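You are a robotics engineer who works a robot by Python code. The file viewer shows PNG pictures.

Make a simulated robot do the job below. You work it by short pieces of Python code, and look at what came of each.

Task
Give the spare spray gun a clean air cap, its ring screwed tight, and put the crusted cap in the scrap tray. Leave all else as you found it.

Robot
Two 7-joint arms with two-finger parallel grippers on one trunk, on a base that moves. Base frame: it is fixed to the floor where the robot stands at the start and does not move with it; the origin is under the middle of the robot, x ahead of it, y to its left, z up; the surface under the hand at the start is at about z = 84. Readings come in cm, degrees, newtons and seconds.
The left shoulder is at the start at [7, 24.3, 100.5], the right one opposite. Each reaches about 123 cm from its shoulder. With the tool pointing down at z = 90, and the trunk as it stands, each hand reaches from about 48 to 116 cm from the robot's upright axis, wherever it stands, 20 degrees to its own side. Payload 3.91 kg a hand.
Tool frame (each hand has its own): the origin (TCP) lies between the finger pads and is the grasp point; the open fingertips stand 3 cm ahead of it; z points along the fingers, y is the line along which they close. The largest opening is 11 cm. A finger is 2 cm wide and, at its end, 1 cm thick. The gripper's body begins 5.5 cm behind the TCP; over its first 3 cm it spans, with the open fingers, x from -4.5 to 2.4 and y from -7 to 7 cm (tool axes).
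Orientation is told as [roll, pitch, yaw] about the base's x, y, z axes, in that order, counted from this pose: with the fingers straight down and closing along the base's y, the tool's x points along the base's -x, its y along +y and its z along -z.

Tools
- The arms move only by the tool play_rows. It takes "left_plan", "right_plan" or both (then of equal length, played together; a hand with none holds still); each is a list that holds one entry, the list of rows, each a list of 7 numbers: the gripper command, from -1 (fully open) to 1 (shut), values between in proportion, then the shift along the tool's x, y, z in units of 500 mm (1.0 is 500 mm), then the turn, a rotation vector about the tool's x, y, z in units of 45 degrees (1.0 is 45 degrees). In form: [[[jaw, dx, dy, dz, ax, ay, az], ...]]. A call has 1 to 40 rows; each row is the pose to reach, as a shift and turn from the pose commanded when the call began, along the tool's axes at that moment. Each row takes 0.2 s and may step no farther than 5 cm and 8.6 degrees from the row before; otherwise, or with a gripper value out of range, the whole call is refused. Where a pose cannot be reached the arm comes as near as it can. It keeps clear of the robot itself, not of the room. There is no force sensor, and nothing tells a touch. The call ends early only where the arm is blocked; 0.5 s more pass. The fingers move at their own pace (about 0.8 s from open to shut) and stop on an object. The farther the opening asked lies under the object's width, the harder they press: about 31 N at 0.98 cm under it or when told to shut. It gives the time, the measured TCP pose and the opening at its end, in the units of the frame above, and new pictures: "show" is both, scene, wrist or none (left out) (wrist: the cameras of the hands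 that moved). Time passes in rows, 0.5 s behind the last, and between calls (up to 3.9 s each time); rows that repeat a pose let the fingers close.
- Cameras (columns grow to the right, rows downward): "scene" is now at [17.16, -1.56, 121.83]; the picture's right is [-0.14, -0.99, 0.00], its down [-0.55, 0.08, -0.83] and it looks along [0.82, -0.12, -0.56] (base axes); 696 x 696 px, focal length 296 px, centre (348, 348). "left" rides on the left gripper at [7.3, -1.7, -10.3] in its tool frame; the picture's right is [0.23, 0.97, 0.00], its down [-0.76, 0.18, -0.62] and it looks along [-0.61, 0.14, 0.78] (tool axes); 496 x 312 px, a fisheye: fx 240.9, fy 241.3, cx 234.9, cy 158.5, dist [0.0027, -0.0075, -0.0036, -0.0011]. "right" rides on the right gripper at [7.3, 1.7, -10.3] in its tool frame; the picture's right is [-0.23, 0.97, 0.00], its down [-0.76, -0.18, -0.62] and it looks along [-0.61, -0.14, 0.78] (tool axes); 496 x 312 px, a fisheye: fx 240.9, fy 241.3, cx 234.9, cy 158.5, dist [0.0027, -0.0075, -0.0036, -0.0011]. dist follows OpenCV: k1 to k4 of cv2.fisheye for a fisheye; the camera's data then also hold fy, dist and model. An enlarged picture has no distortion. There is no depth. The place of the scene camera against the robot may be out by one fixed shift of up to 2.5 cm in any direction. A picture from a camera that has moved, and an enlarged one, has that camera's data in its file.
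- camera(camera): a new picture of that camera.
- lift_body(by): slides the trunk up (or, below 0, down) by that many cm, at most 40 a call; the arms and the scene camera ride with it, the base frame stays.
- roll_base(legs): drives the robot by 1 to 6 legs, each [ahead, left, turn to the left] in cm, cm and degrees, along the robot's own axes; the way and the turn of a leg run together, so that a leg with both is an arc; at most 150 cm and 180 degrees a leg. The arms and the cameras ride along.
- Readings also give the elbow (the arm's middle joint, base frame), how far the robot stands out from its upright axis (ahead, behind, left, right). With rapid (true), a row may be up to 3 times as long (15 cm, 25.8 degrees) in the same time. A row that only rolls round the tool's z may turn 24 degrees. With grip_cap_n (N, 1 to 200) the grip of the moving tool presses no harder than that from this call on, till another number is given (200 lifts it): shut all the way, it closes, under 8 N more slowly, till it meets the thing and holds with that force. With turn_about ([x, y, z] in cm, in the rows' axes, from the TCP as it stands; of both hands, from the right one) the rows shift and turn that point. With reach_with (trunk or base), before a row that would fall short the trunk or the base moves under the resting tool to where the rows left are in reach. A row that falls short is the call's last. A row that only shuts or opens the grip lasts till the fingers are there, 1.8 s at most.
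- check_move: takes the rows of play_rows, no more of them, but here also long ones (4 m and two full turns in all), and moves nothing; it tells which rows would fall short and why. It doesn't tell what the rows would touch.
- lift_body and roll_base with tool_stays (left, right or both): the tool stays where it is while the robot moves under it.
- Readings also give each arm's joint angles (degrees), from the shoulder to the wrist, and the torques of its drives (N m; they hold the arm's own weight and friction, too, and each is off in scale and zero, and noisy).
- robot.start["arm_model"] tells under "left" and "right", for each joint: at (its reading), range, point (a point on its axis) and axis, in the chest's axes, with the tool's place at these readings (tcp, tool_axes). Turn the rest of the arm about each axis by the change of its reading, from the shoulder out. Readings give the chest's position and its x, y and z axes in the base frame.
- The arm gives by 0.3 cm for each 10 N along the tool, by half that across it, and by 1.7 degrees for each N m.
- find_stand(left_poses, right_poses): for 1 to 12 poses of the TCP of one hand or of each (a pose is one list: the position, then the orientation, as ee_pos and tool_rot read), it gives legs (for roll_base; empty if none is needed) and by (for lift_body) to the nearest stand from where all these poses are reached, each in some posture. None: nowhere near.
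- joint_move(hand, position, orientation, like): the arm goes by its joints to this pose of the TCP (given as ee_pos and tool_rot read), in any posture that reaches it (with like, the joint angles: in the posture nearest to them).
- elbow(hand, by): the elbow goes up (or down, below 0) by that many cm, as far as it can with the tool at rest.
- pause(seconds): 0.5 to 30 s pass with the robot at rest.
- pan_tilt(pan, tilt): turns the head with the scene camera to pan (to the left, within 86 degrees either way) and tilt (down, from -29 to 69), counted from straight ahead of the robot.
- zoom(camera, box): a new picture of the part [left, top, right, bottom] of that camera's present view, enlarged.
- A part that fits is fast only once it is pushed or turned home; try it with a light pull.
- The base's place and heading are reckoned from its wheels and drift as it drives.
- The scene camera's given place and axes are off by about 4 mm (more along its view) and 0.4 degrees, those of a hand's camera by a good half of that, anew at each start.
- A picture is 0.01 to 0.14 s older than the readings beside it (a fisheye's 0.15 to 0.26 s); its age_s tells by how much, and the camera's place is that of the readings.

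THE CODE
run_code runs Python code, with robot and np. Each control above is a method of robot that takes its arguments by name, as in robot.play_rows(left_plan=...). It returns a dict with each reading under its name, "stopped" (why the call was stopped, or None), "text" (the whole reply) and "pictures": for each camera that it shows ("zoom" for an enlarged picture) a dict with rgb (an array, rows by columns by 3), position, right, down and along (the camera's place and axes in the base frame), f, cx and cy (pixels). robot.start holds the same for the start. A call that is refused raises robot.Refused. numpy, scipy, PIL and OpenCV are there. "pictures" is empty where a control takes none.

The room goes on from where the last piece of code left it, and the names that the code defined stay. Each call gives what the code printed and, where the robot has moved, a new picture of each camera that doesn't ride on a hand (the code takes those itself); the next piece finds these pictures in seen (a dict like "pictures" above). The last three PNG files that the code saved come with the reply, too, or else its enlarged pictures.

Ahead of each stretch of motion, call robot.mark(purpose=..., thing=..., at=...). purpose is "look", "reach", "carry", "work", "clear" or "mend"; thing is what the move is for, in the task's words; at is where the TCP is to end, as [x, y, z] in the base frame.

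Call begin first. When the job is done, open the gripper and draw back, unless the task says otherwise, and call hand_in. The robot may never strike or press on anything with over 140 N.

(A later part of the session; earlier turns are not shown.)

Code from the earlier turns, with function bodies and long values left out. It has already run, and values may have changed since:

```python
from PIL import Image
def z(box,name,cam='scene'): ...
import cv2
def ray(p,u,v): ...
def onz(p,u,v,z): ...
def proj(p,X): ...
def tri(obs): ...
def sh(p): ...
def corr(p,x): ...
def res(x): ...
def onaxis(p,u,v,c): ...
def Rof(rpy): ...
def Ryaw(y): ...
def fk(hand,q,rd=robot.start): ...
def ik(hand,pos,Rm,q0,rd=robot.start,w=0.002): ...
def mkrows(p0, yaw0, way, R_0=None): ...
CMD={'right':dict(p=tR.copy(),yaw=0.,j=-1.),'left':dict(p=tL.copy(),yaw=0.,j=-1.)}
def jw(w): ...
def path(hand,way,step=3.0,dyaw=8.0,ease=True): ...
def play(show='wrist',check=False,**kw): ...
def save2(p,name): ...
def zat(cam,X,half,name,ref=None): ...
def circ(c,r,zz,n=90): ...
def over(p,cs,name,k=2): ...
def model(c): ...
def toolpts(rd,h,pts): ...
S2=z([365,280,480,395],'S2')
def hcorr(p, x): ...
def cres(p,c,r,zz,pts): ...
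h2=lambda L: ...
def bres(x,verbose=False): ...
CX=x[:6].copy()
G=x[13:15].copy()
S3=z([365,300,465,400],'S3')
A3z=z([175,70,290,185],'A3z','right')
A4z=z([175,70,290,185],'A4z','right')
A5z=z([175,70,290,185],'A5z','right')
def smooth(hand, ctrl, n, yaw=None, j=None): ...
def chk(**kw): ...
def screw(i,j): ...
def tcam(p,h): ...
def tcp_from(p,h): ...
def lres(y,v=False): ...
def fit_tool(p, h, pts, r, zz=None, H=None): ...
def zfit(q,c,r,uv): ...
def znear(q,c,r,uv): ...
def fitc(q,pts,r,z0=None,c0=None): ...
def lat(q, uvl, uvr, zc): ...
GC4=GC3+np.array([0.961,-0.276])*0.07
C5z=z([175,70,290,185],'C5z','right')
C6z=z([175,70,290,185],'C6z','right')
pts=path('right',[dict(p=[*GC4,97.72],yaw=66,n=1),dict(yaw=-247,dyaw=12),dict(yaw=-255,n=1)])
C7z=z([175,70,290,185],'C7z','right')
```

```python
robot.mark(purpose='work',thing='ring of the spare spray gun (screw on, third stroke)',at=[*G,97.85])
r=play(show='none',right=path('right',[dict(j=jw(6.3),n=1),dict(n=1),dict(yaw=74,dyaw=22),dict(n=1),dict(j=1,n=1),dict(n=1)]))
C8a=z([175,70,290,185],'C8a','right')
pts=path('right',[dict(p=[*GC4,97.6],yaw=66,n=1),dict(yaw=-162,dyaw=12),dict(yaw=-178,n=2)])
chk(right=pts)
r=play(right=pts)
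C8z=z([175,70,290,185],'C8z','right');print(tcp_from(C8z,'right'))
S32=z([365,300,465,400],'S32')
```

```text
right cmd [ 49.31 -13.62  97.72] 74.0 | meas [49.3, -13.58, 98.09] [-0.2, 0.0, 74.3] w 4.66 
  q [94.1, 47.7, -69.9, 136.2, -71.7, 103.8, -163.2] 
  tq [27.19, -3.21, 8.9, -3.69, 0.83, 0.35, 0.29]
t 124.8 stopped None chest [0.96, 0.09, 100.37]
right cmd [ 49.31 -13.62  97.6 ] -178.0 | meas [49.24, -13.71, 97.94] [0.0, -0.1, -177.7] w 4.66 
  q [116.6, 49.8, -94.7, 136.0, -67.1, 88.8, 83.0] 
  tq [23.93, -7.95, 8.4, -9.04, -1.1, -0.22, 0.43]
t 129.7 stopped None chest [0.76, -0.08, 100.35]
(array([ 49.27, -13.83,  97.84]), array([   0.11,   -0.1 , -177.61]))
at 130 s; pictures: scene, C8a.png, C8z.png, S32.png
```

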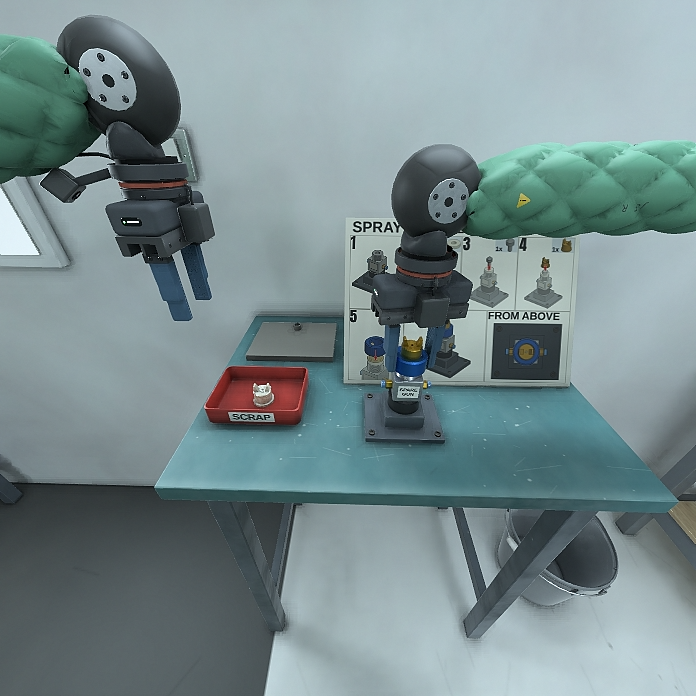

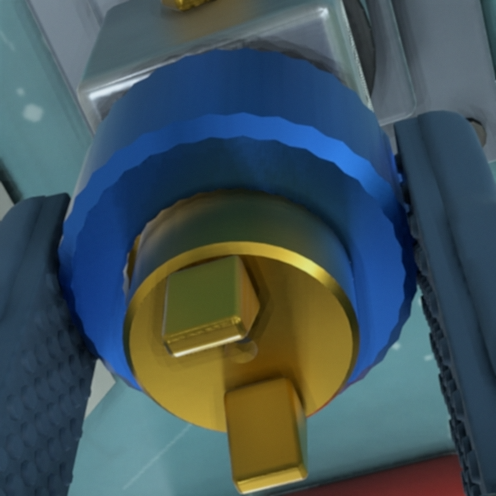

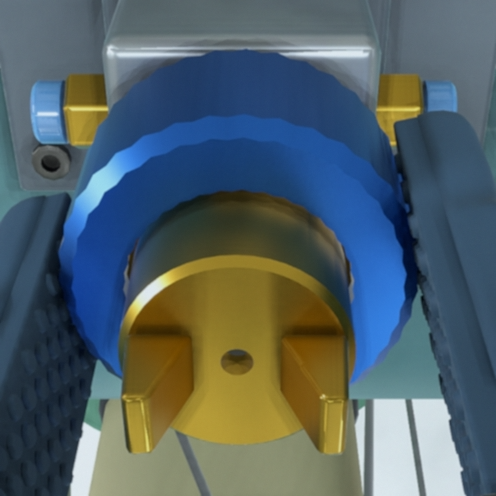

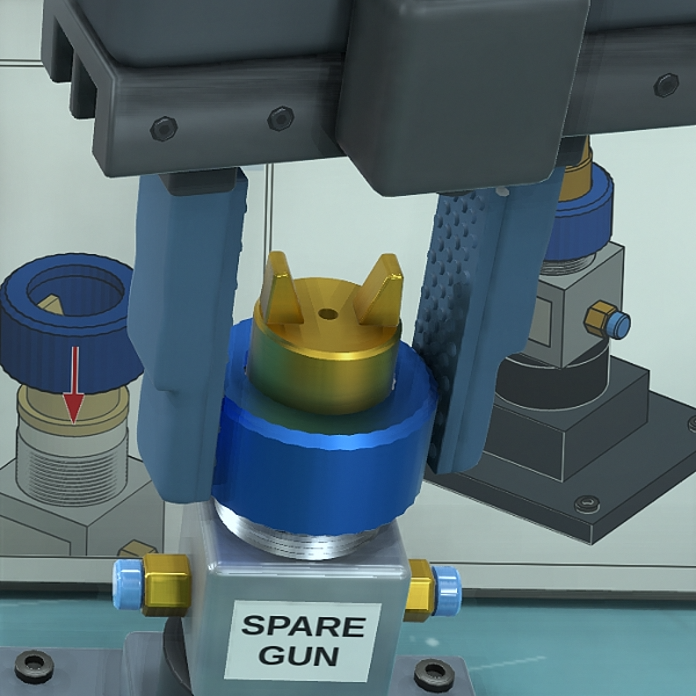

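```python
robot.mark(purpose='work',thing='ring of the spare spray gun (tighten)',at=[*G,97.8])
ref=C8z['rgb']
for yw in (-203,-229,-255):
    r=play(show='none',right=path('right',[dict(yaw=yw,dyaw=6.6)]))
    lag=((r['right_tool_rot'][2]-yw+180)%360)-180;tq=r['right_joint torques'][6]
    print('lag',round(lag,2),'tq7',tq)
    if lag>0.9 or abs(tq-0.3)>0.35: break
C9z=z([175,70,290,185],'C9z','right');print(tcp_from(C9z,'right'))
S33=z([365,300,465,400],'S33')
```

```text
right cmd [ 49.31 -13.62  97.6 ] -203.0 | meas [49.24, -13.68, 97.93] [0.1, 0.1, 157.2] w 4.66 
  q [118.9, 49.7, -97.2, 136.1, -66.7, 87.3, 107.5] 
  tq [23.99, -6.95, 8.9, -9.42, -1.16, -0.01, 0.29]
t 130.8 stopped None chest [0.77, -0.05, 100.33]
lag 0.2 tq7 0.29
right cmd [ 49.31 -13.62  97.6 ] -229.0 | meas [49.25, -13.54, 98.05] [0.2, 0.1, 131.1] w 4.66 
  q [121.3, 49.4, -100.1, 136.2, -66.4, 85.5, 132.9] 
  tq [23.96, -8.59, 6.9, -7.39, -0.25, 0.33, 0.2]
t 132.0 stopped None chest [0.85, 0.01, 100.48]
lag 0.1 tq7 0.2
right cmd [ 49.31 -13.62  97.6 ] -255.0 | meas [49.28, -13.53, 98.04] [0.1, 0.2, 104.9] w 4.66 
  q [124.0, 49.0, -102.9, 136.1, -65.6, 83.9, 158.2] 
  tq [24.1, -8.68, 7.95, -8.71, 0.03, 0.37, 0.22]
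t 133.1 stopped None chest [0.75, 0.13, 100.49]
lag -0.1 tq7 0.22
(array([ 49.31, -13.7 ,  97.98]), array([  0.14,   0.19, 105.08]))
at 133 s; pictures: scene, C9z.png, S33.png
```

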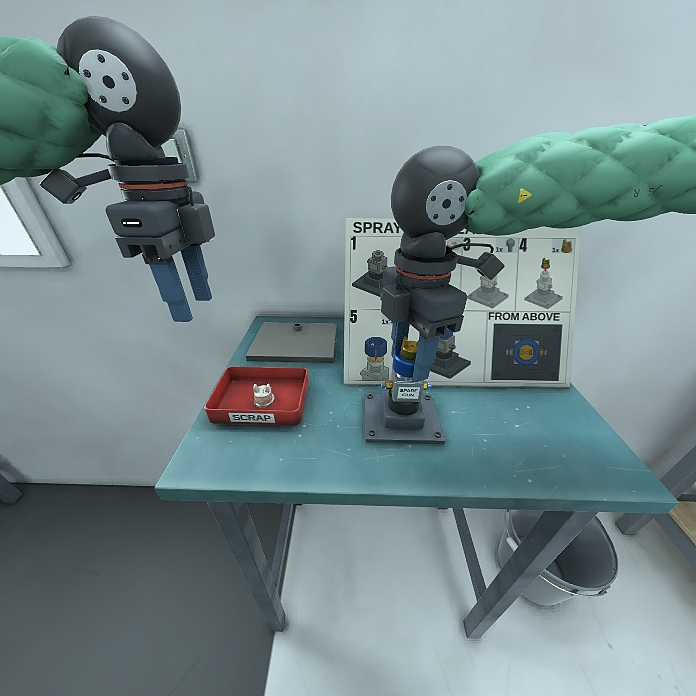

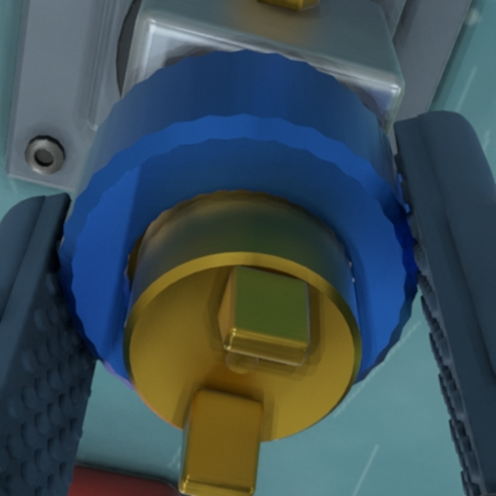

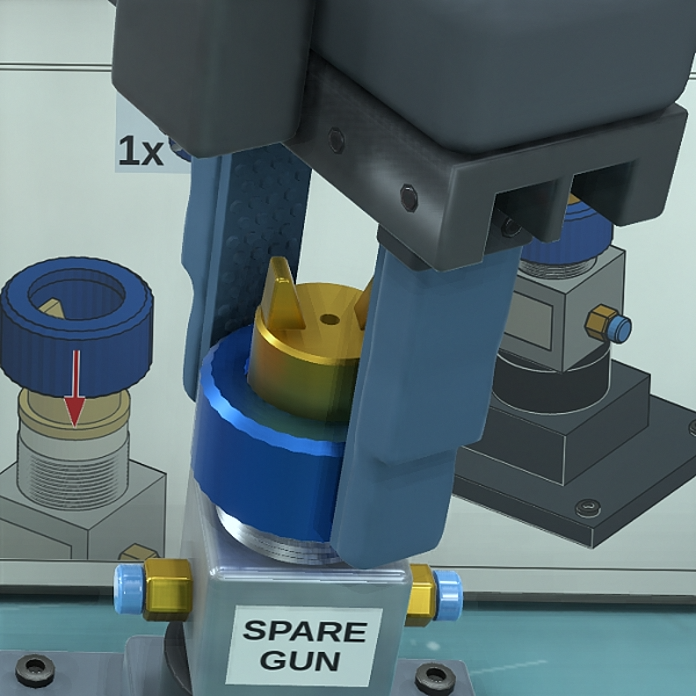

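```python
robot.mark(purpose='work',thing='ring of the spare spray gun (tighten, last stroke)',at=[*G,97.8])
r=play(show='none',right=path('right',[dict(j=jw(6.3),n=1),dict(n=1),dict(yaw=-90,dyaw=21),dict(n=1),dict(j=1,n=1),dict(n=1)]))
KN=[z([195,80,265,125],'k0','right')]
for yw in (-115,-140,-165,-190,-215):
    r=play(show='none',right=path('right',[dict(p=[*GC4,97.58],yaw=yw,dyaw=6.6)]))
    lag=((r['right_tool_rot'][2]-yw+180)%360)-180;tq=r['right_joint torques'][6]
    print('lag',round(lag,2),'tq7',tq)
    KN.append(z([195,80,265,125],'k1','right'))
    if lag>0.9 or abs(tq-0.3)>0.35: break
Image.fromarray(np.vstack([k['rgb'][100:300] for k in KN])).save('kn.png')
C10z=z([175,70,290,185],'C10z','right');print(tcp_from(C10z,'right'))
S34=z([365,300,465,400],'S34')
```

```text
right cmd [ 49.31 -13.62  97.6 ] -90.0 | meas [49.36, -13.66, 97.76] [0.1, -0.3, -89.8] w 4.67 
  q [108.5, 49.7, -85.8, 136.1, -69.0, 94.1, -2.7] 
  tq [25.79, -6.05, 9.39, -7.65, 0.01, 0.49, 0.27]
t 136.9 stopped None chest [0.86, 0.01, 100.26]
right cmd [ 49.31 -13.62  97.58] -115.0 | meas [49.38, -13.67, 97.75] [0.0, -0.2, -114.8] w 4.67 
  q [110.7, 49.8, -88.2, 136.0, -68.5, 92.7, 21.7] 
  tq [26.43, -6.43, 10.2, -8.73, -0.03, 0.5, 0.31]
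t 138.5 stopped None chest [0.98, -0.01, 100.07]
lag 0.2 tq7 0.31
right cmd [ 49.31 -13.62  97.58] -140.0 | meas [49.39, -13.68, 97.74] [0.1, -0.2, -139.7] w 4.67 
  q [112.6, 49.9, -90.5, 136.3, -68.4, 91.2, 46.1] 
  tq [26.92, -6.78, 11.34, -6.23, 0.93, 0.33, 0.13]
t 139.7 stopped None chest [1.02, -0.0, 100.52]
lag 0.3 tq7 0.13
right cmd [ 49.31 -13.62  97.58] -165.0 | meas [49.4, -13.7, 97.73] [0.1, 0.1, -164.8] w 4.67 
  q [115.1, 49.8, -93.2, 136.2, -67.9, 89.6, 70.7] 
  tq [26.55, -8.29, 11.65, -6.64, 0.69, -0.16, 0.38]
t 141.0 stopped None chest [1.01, -0.04, 100.47]
lag 0.2 tq7 0.38
right cmd [ 49.31 -13.62  97.58] -190.0 | meas [49.21, -13.79, 97.91] [0.2, 0.0, 171.2] w 4.67 
  q [117.3, 49.7, -95.7, 136.3, -67.4, 88.2, 94.3] 
  tq [26.63, -7.22, 11.32, -9.67, 0.31, -0.29, 0.6]
t 142.1 stopped None chest [0.87, 0.07, 100.59]
lag 1.2 tq7 0.6
(array([ 49.25, -13.6 ,  97.76]), array([  0.19,   0.18, 171.06]))
at 142 s; pictures: scene, kn.png, C10z.png, S34.png
```

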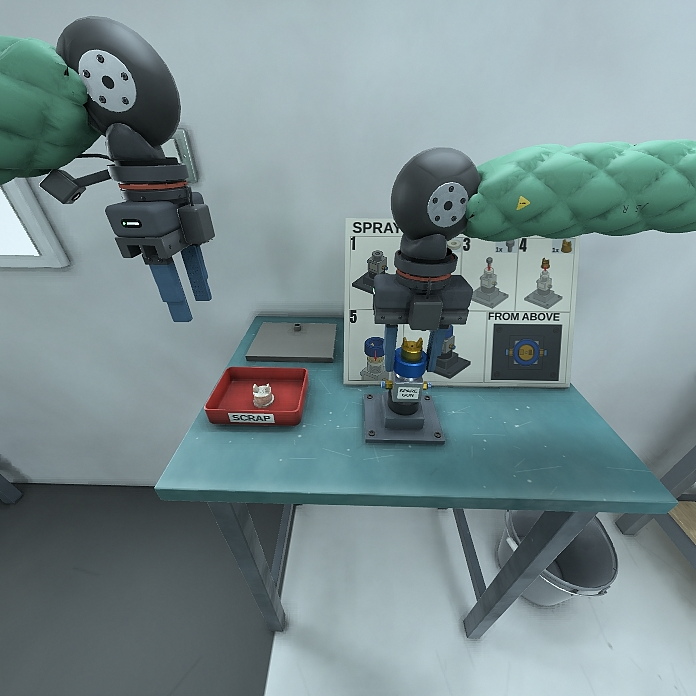

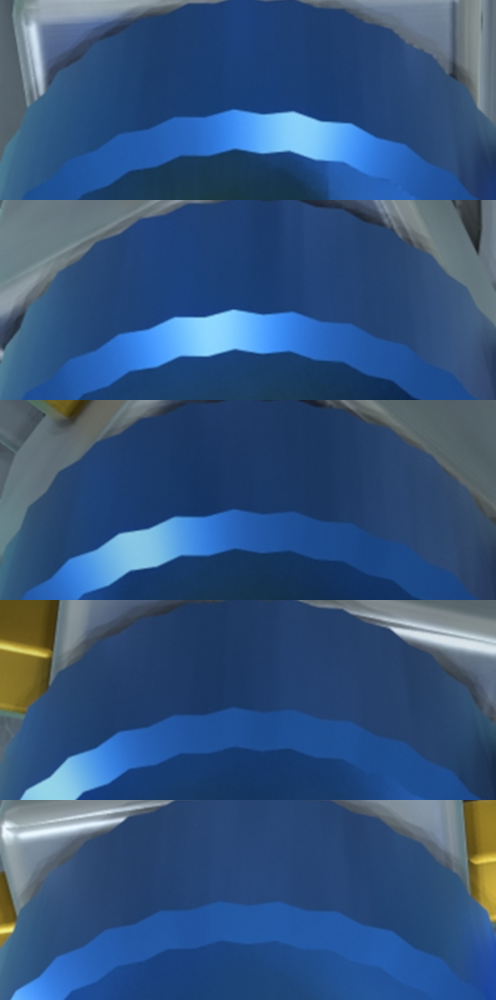

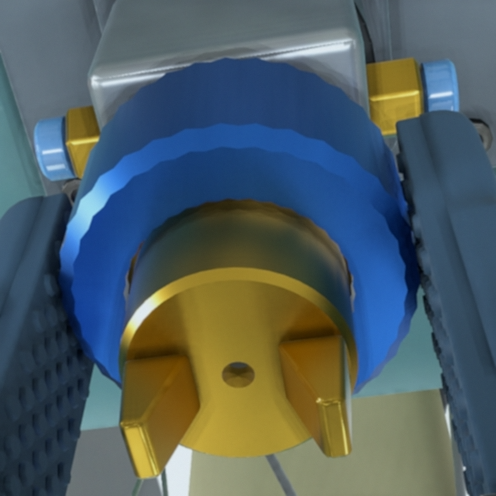

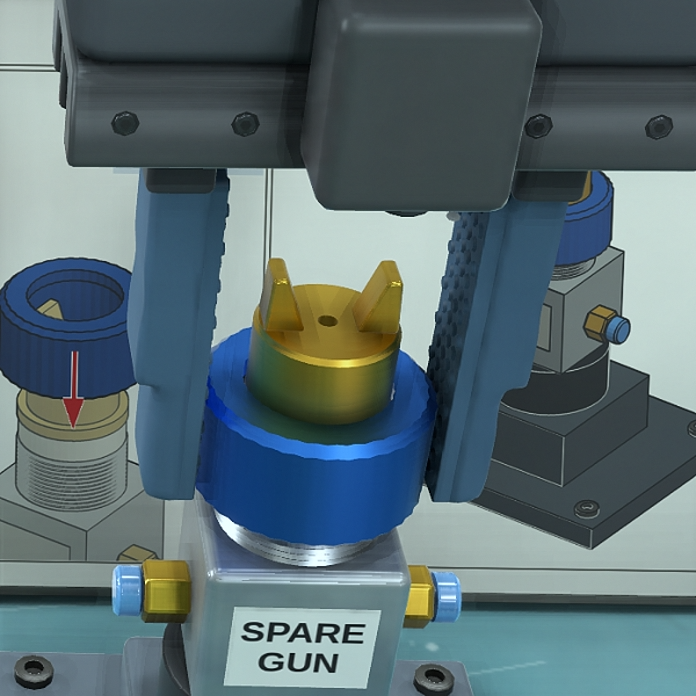

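```python
Sa=z([390,350,432,385],'Sa')
r=play(show='none',right=path('right',[dict(yaw=-205,dyaw=3.8),dict(n=1)]))
lag=((r['right_tool_rot'][2]+205+180)%360)-180;print('lag',lag)
KN.append(z([195,80,265,125],'k1','right'))
Sb=z([390,350,432,385],'Sb')
Image.fromarray(np.vstack([k['rgb'][100:300] for k in KN[-3:]])).save('kn.png')
```

```text
right cmd [ 49.31 -13.62  97.58] -205.0 | meas [49.2, -13.76, 97.93] [0.1, 0.2, 156.0] w 4.65 
  q [119.1, 49.5, -97.5, 136.3, -67.0, 87.1, 108.8] 
  tq [25.62, -8.41, 9.95, -11.07, -0.08, -0.04, 0.75]
t 143.2 stopped None chest [0.78, -0.03, 100.47]
lag 1.0
at 143 s; pictures: scene, k1.png, Sb.png, kn.png
```

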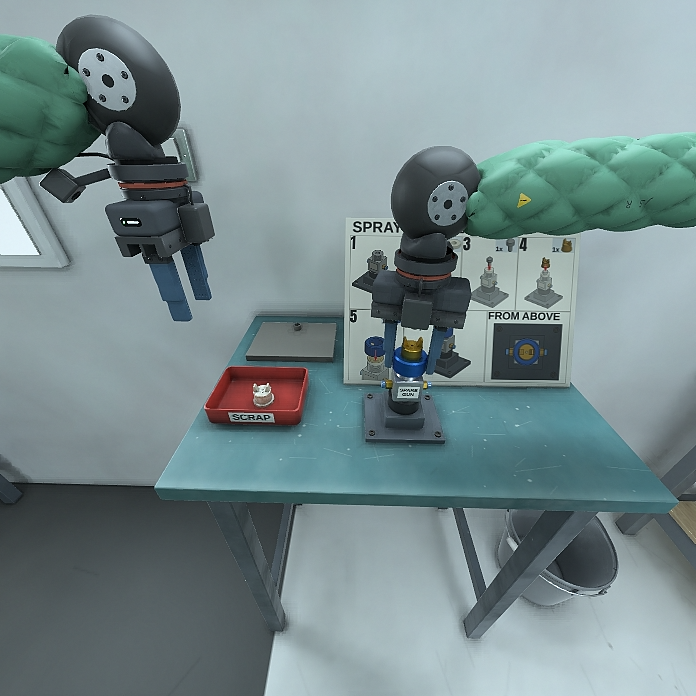

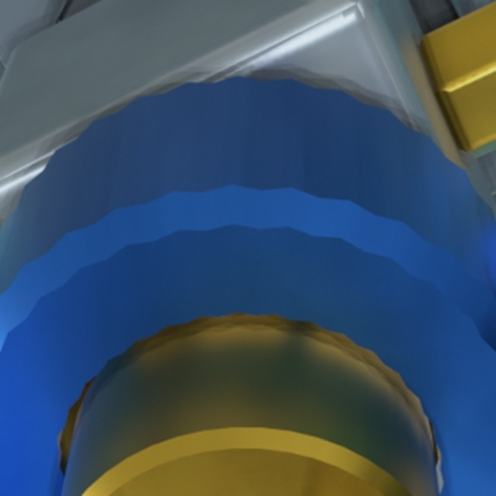

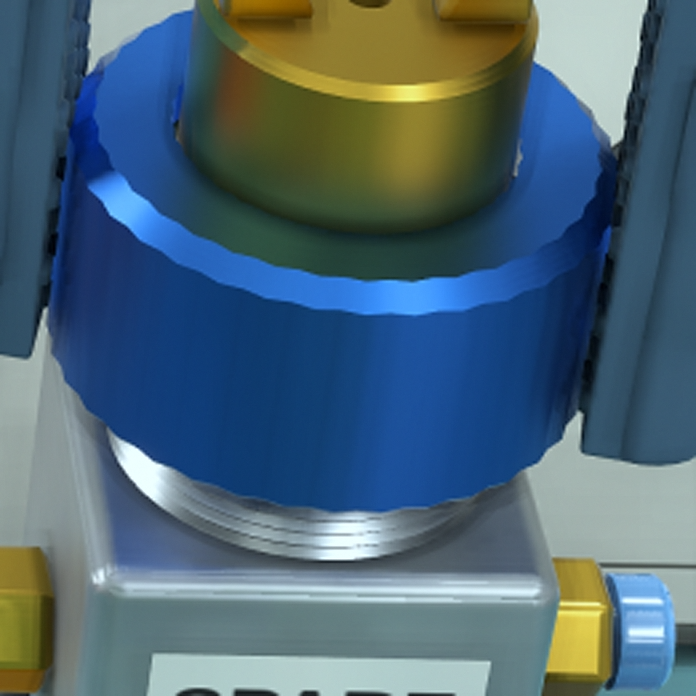

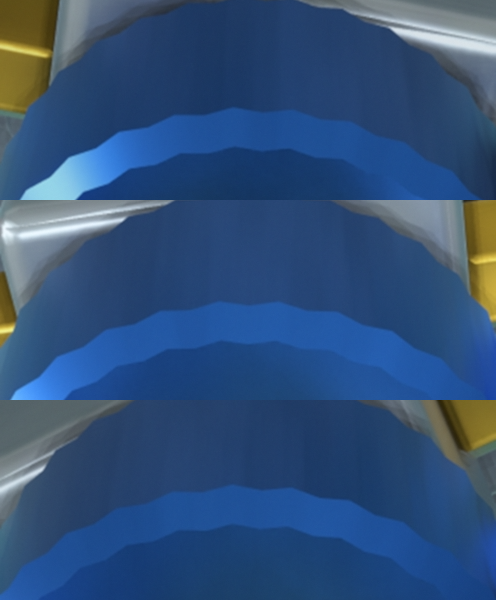

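```python
a=cv2.cvtColor(Sa['rgb'],cv2.COLOR_RGB2GRAY).astype(np.float32);b=cv2.cvtColor(Sb['rgb'],cv2.COLOR_RGB2GRAY).astype(np.float32)
tp=b[570:690,60:560][10:-10,25:-25]
m=cv2.matchTemplate(a[540:696,40:580],tp,cv2.TM_CCOEFF_NORMED);_,_,_,loc=cv2.minMaxLoc(m)
dx,dy=loc[0]+40-85,loc[1]+540-580;print(dx,dy)
A=Sa['rgb'][230+dy:570+dy,100+dx:600+dx];B=Sb['rgb'][230:570,100:600]
Image.fromarray(np.vstack([A,B])).resize((750,1020),Image.LANCZOS).save('cmp.png')
for n,p,ub,ut in (('first',S2,(268,596),(262,614)),('first2',S3,(308,549),(305,571)),('now',S34,(305,544),(302,566))):
    q=corr(p,CX);print(n,znear(q,G,2.41,ub)-znear(q,G,1.735,ut))
Image.fromarray(np.vstack([A3z['rgb'][90:190],A4z['rgb'][90:190],A5z['rgb'][90:190]])).resize((992,600),Image.LANCZOS).save('cmp0.png')
```

```text
-2 10
first 1.1099999999999994
first2 1.1400000000000006
now 1.1300000000000097
at 143 s; pictures: cmp.png, cmp0.png
```

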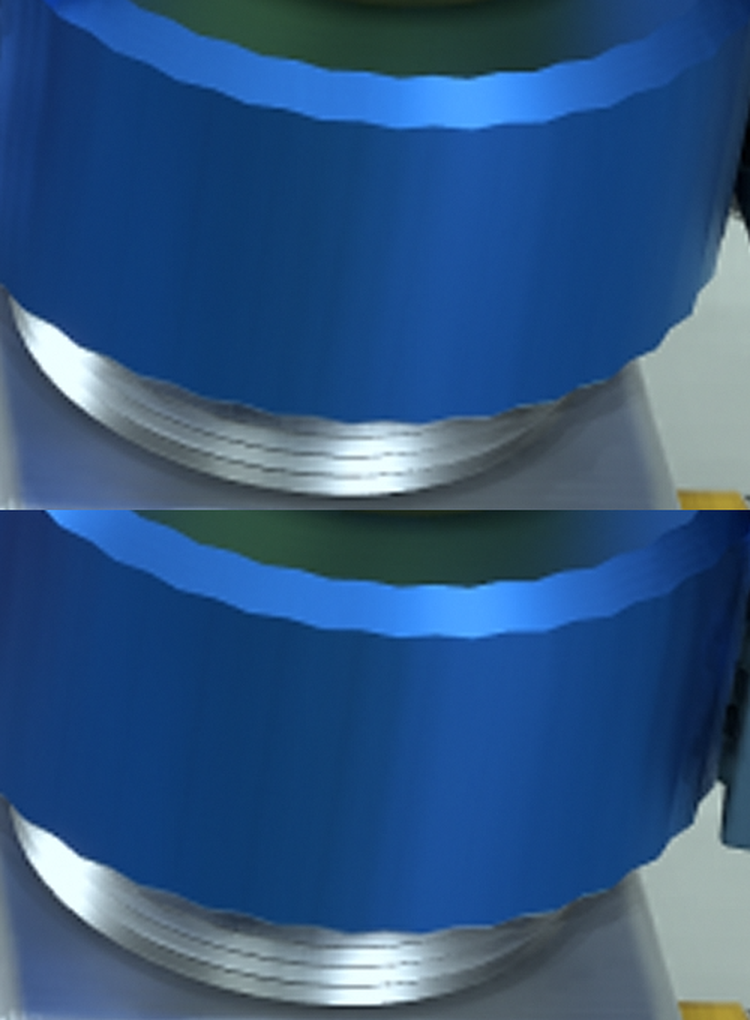

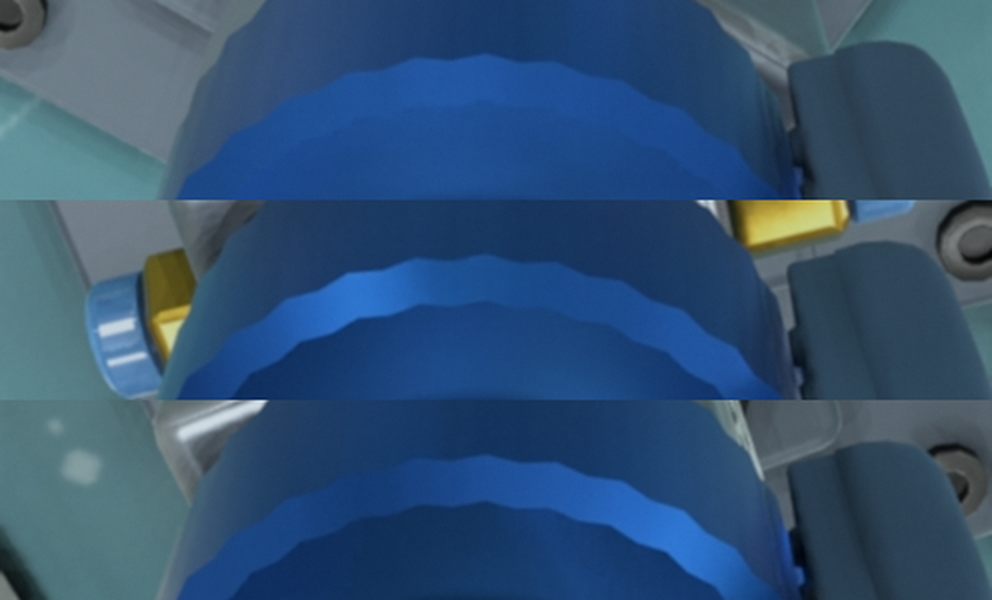

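```python
robot.mark(purpose='clear',thing='ring of the spare spray gun',at=[48,-25,109])
Rp=path('right',[dict(j=jw(7.5),n=1),dict(p=[*GC4,99.5],n=1),dict(p=[*GC4,102.5],n=1)])
save=CMD['right'];CMD['right']=dict(p=Rp[-1][1],yaw=Rp[-1][2],j=Rp[-1][0])
Rp+=smooth('right',[[*GC4,108.5],[48,-25,109]],8,j=-1.0)
CMD['right']=save
Lp=[(-1.0,CMD['left']['p'],CMD['left']['yaw'])]*len(Rp)
chk(right=Rp,left=Lp)
r=play(show='none',right=Rp,left=Lp)
Ea=z([350,325,470,445],'Ea');Eb=z([195,295,355,440],'Eb')
q=corr(Ea,CX)
print('bush',onz(corr(Eb,CX),*((np.array([297.3,326.5])-[195,287.5])*696/160),86.45))
```

```text
left cmd [ 55.  15. 106.] -99.4 | meas [54.94, 14.9, 106.2] [-0.1, 0.0, -99.4] w 10.99 
  q [108.1, 48.4, -78.2, 125.8, 114.7, -102.7, -17.9] 
  tq [33.5, -2.36, 13.44, -6.21, 0.34, -0.27, -0.06]
right cmd [ 48. -25. 109.] -205.0 | meas [48.04, -25.11, 109.17] [-0.1, 0.0, 155.0] w 11.01 
  q [126.6, 62.6, -91.5, 132.3, -56.7, 100.8, 97.7] 
  tq [19.76, -12.7, 8.65, -11.43, -0.1, 0.41, 0.31]
t 146.9 stopped None chest [0.68, -0.13, 100.39]
bush [77.56  2.74 86.45]
at 147 s; pictures: scene, Ea.png, Eb.png
```

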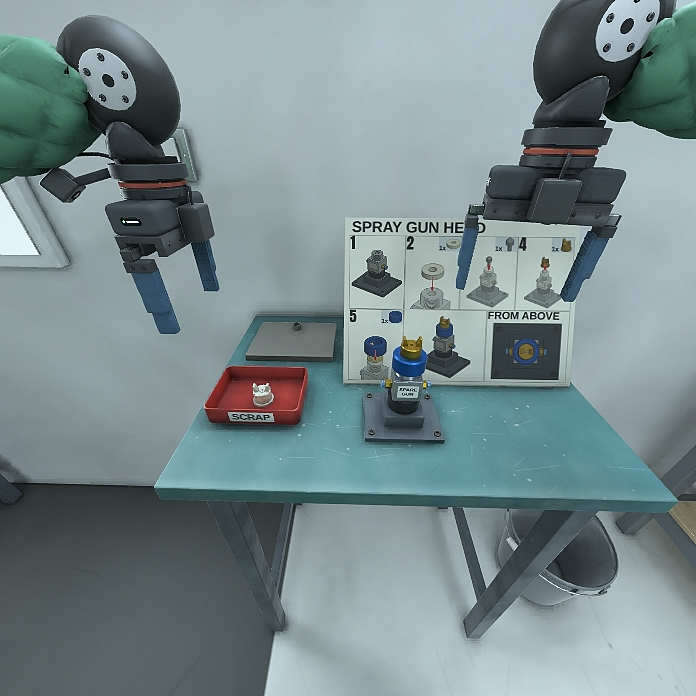

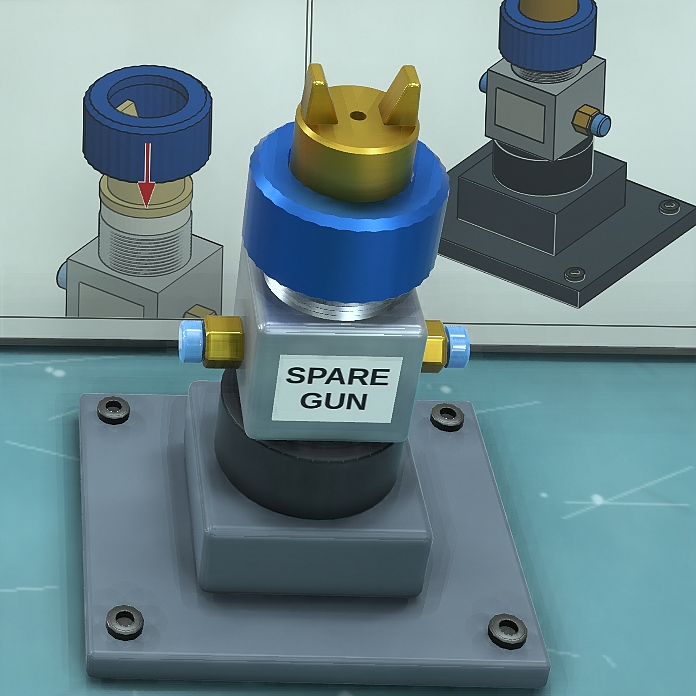

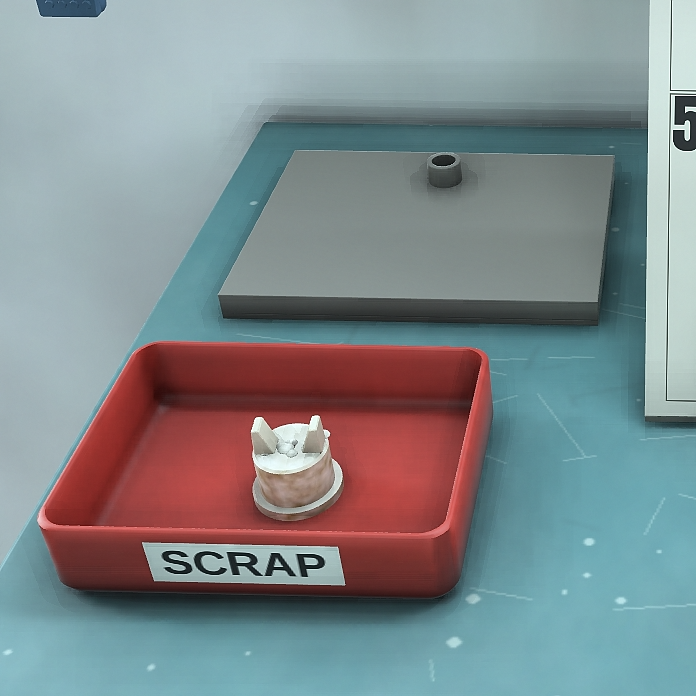

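Request:
hand_in()

```text
Handed in.
```

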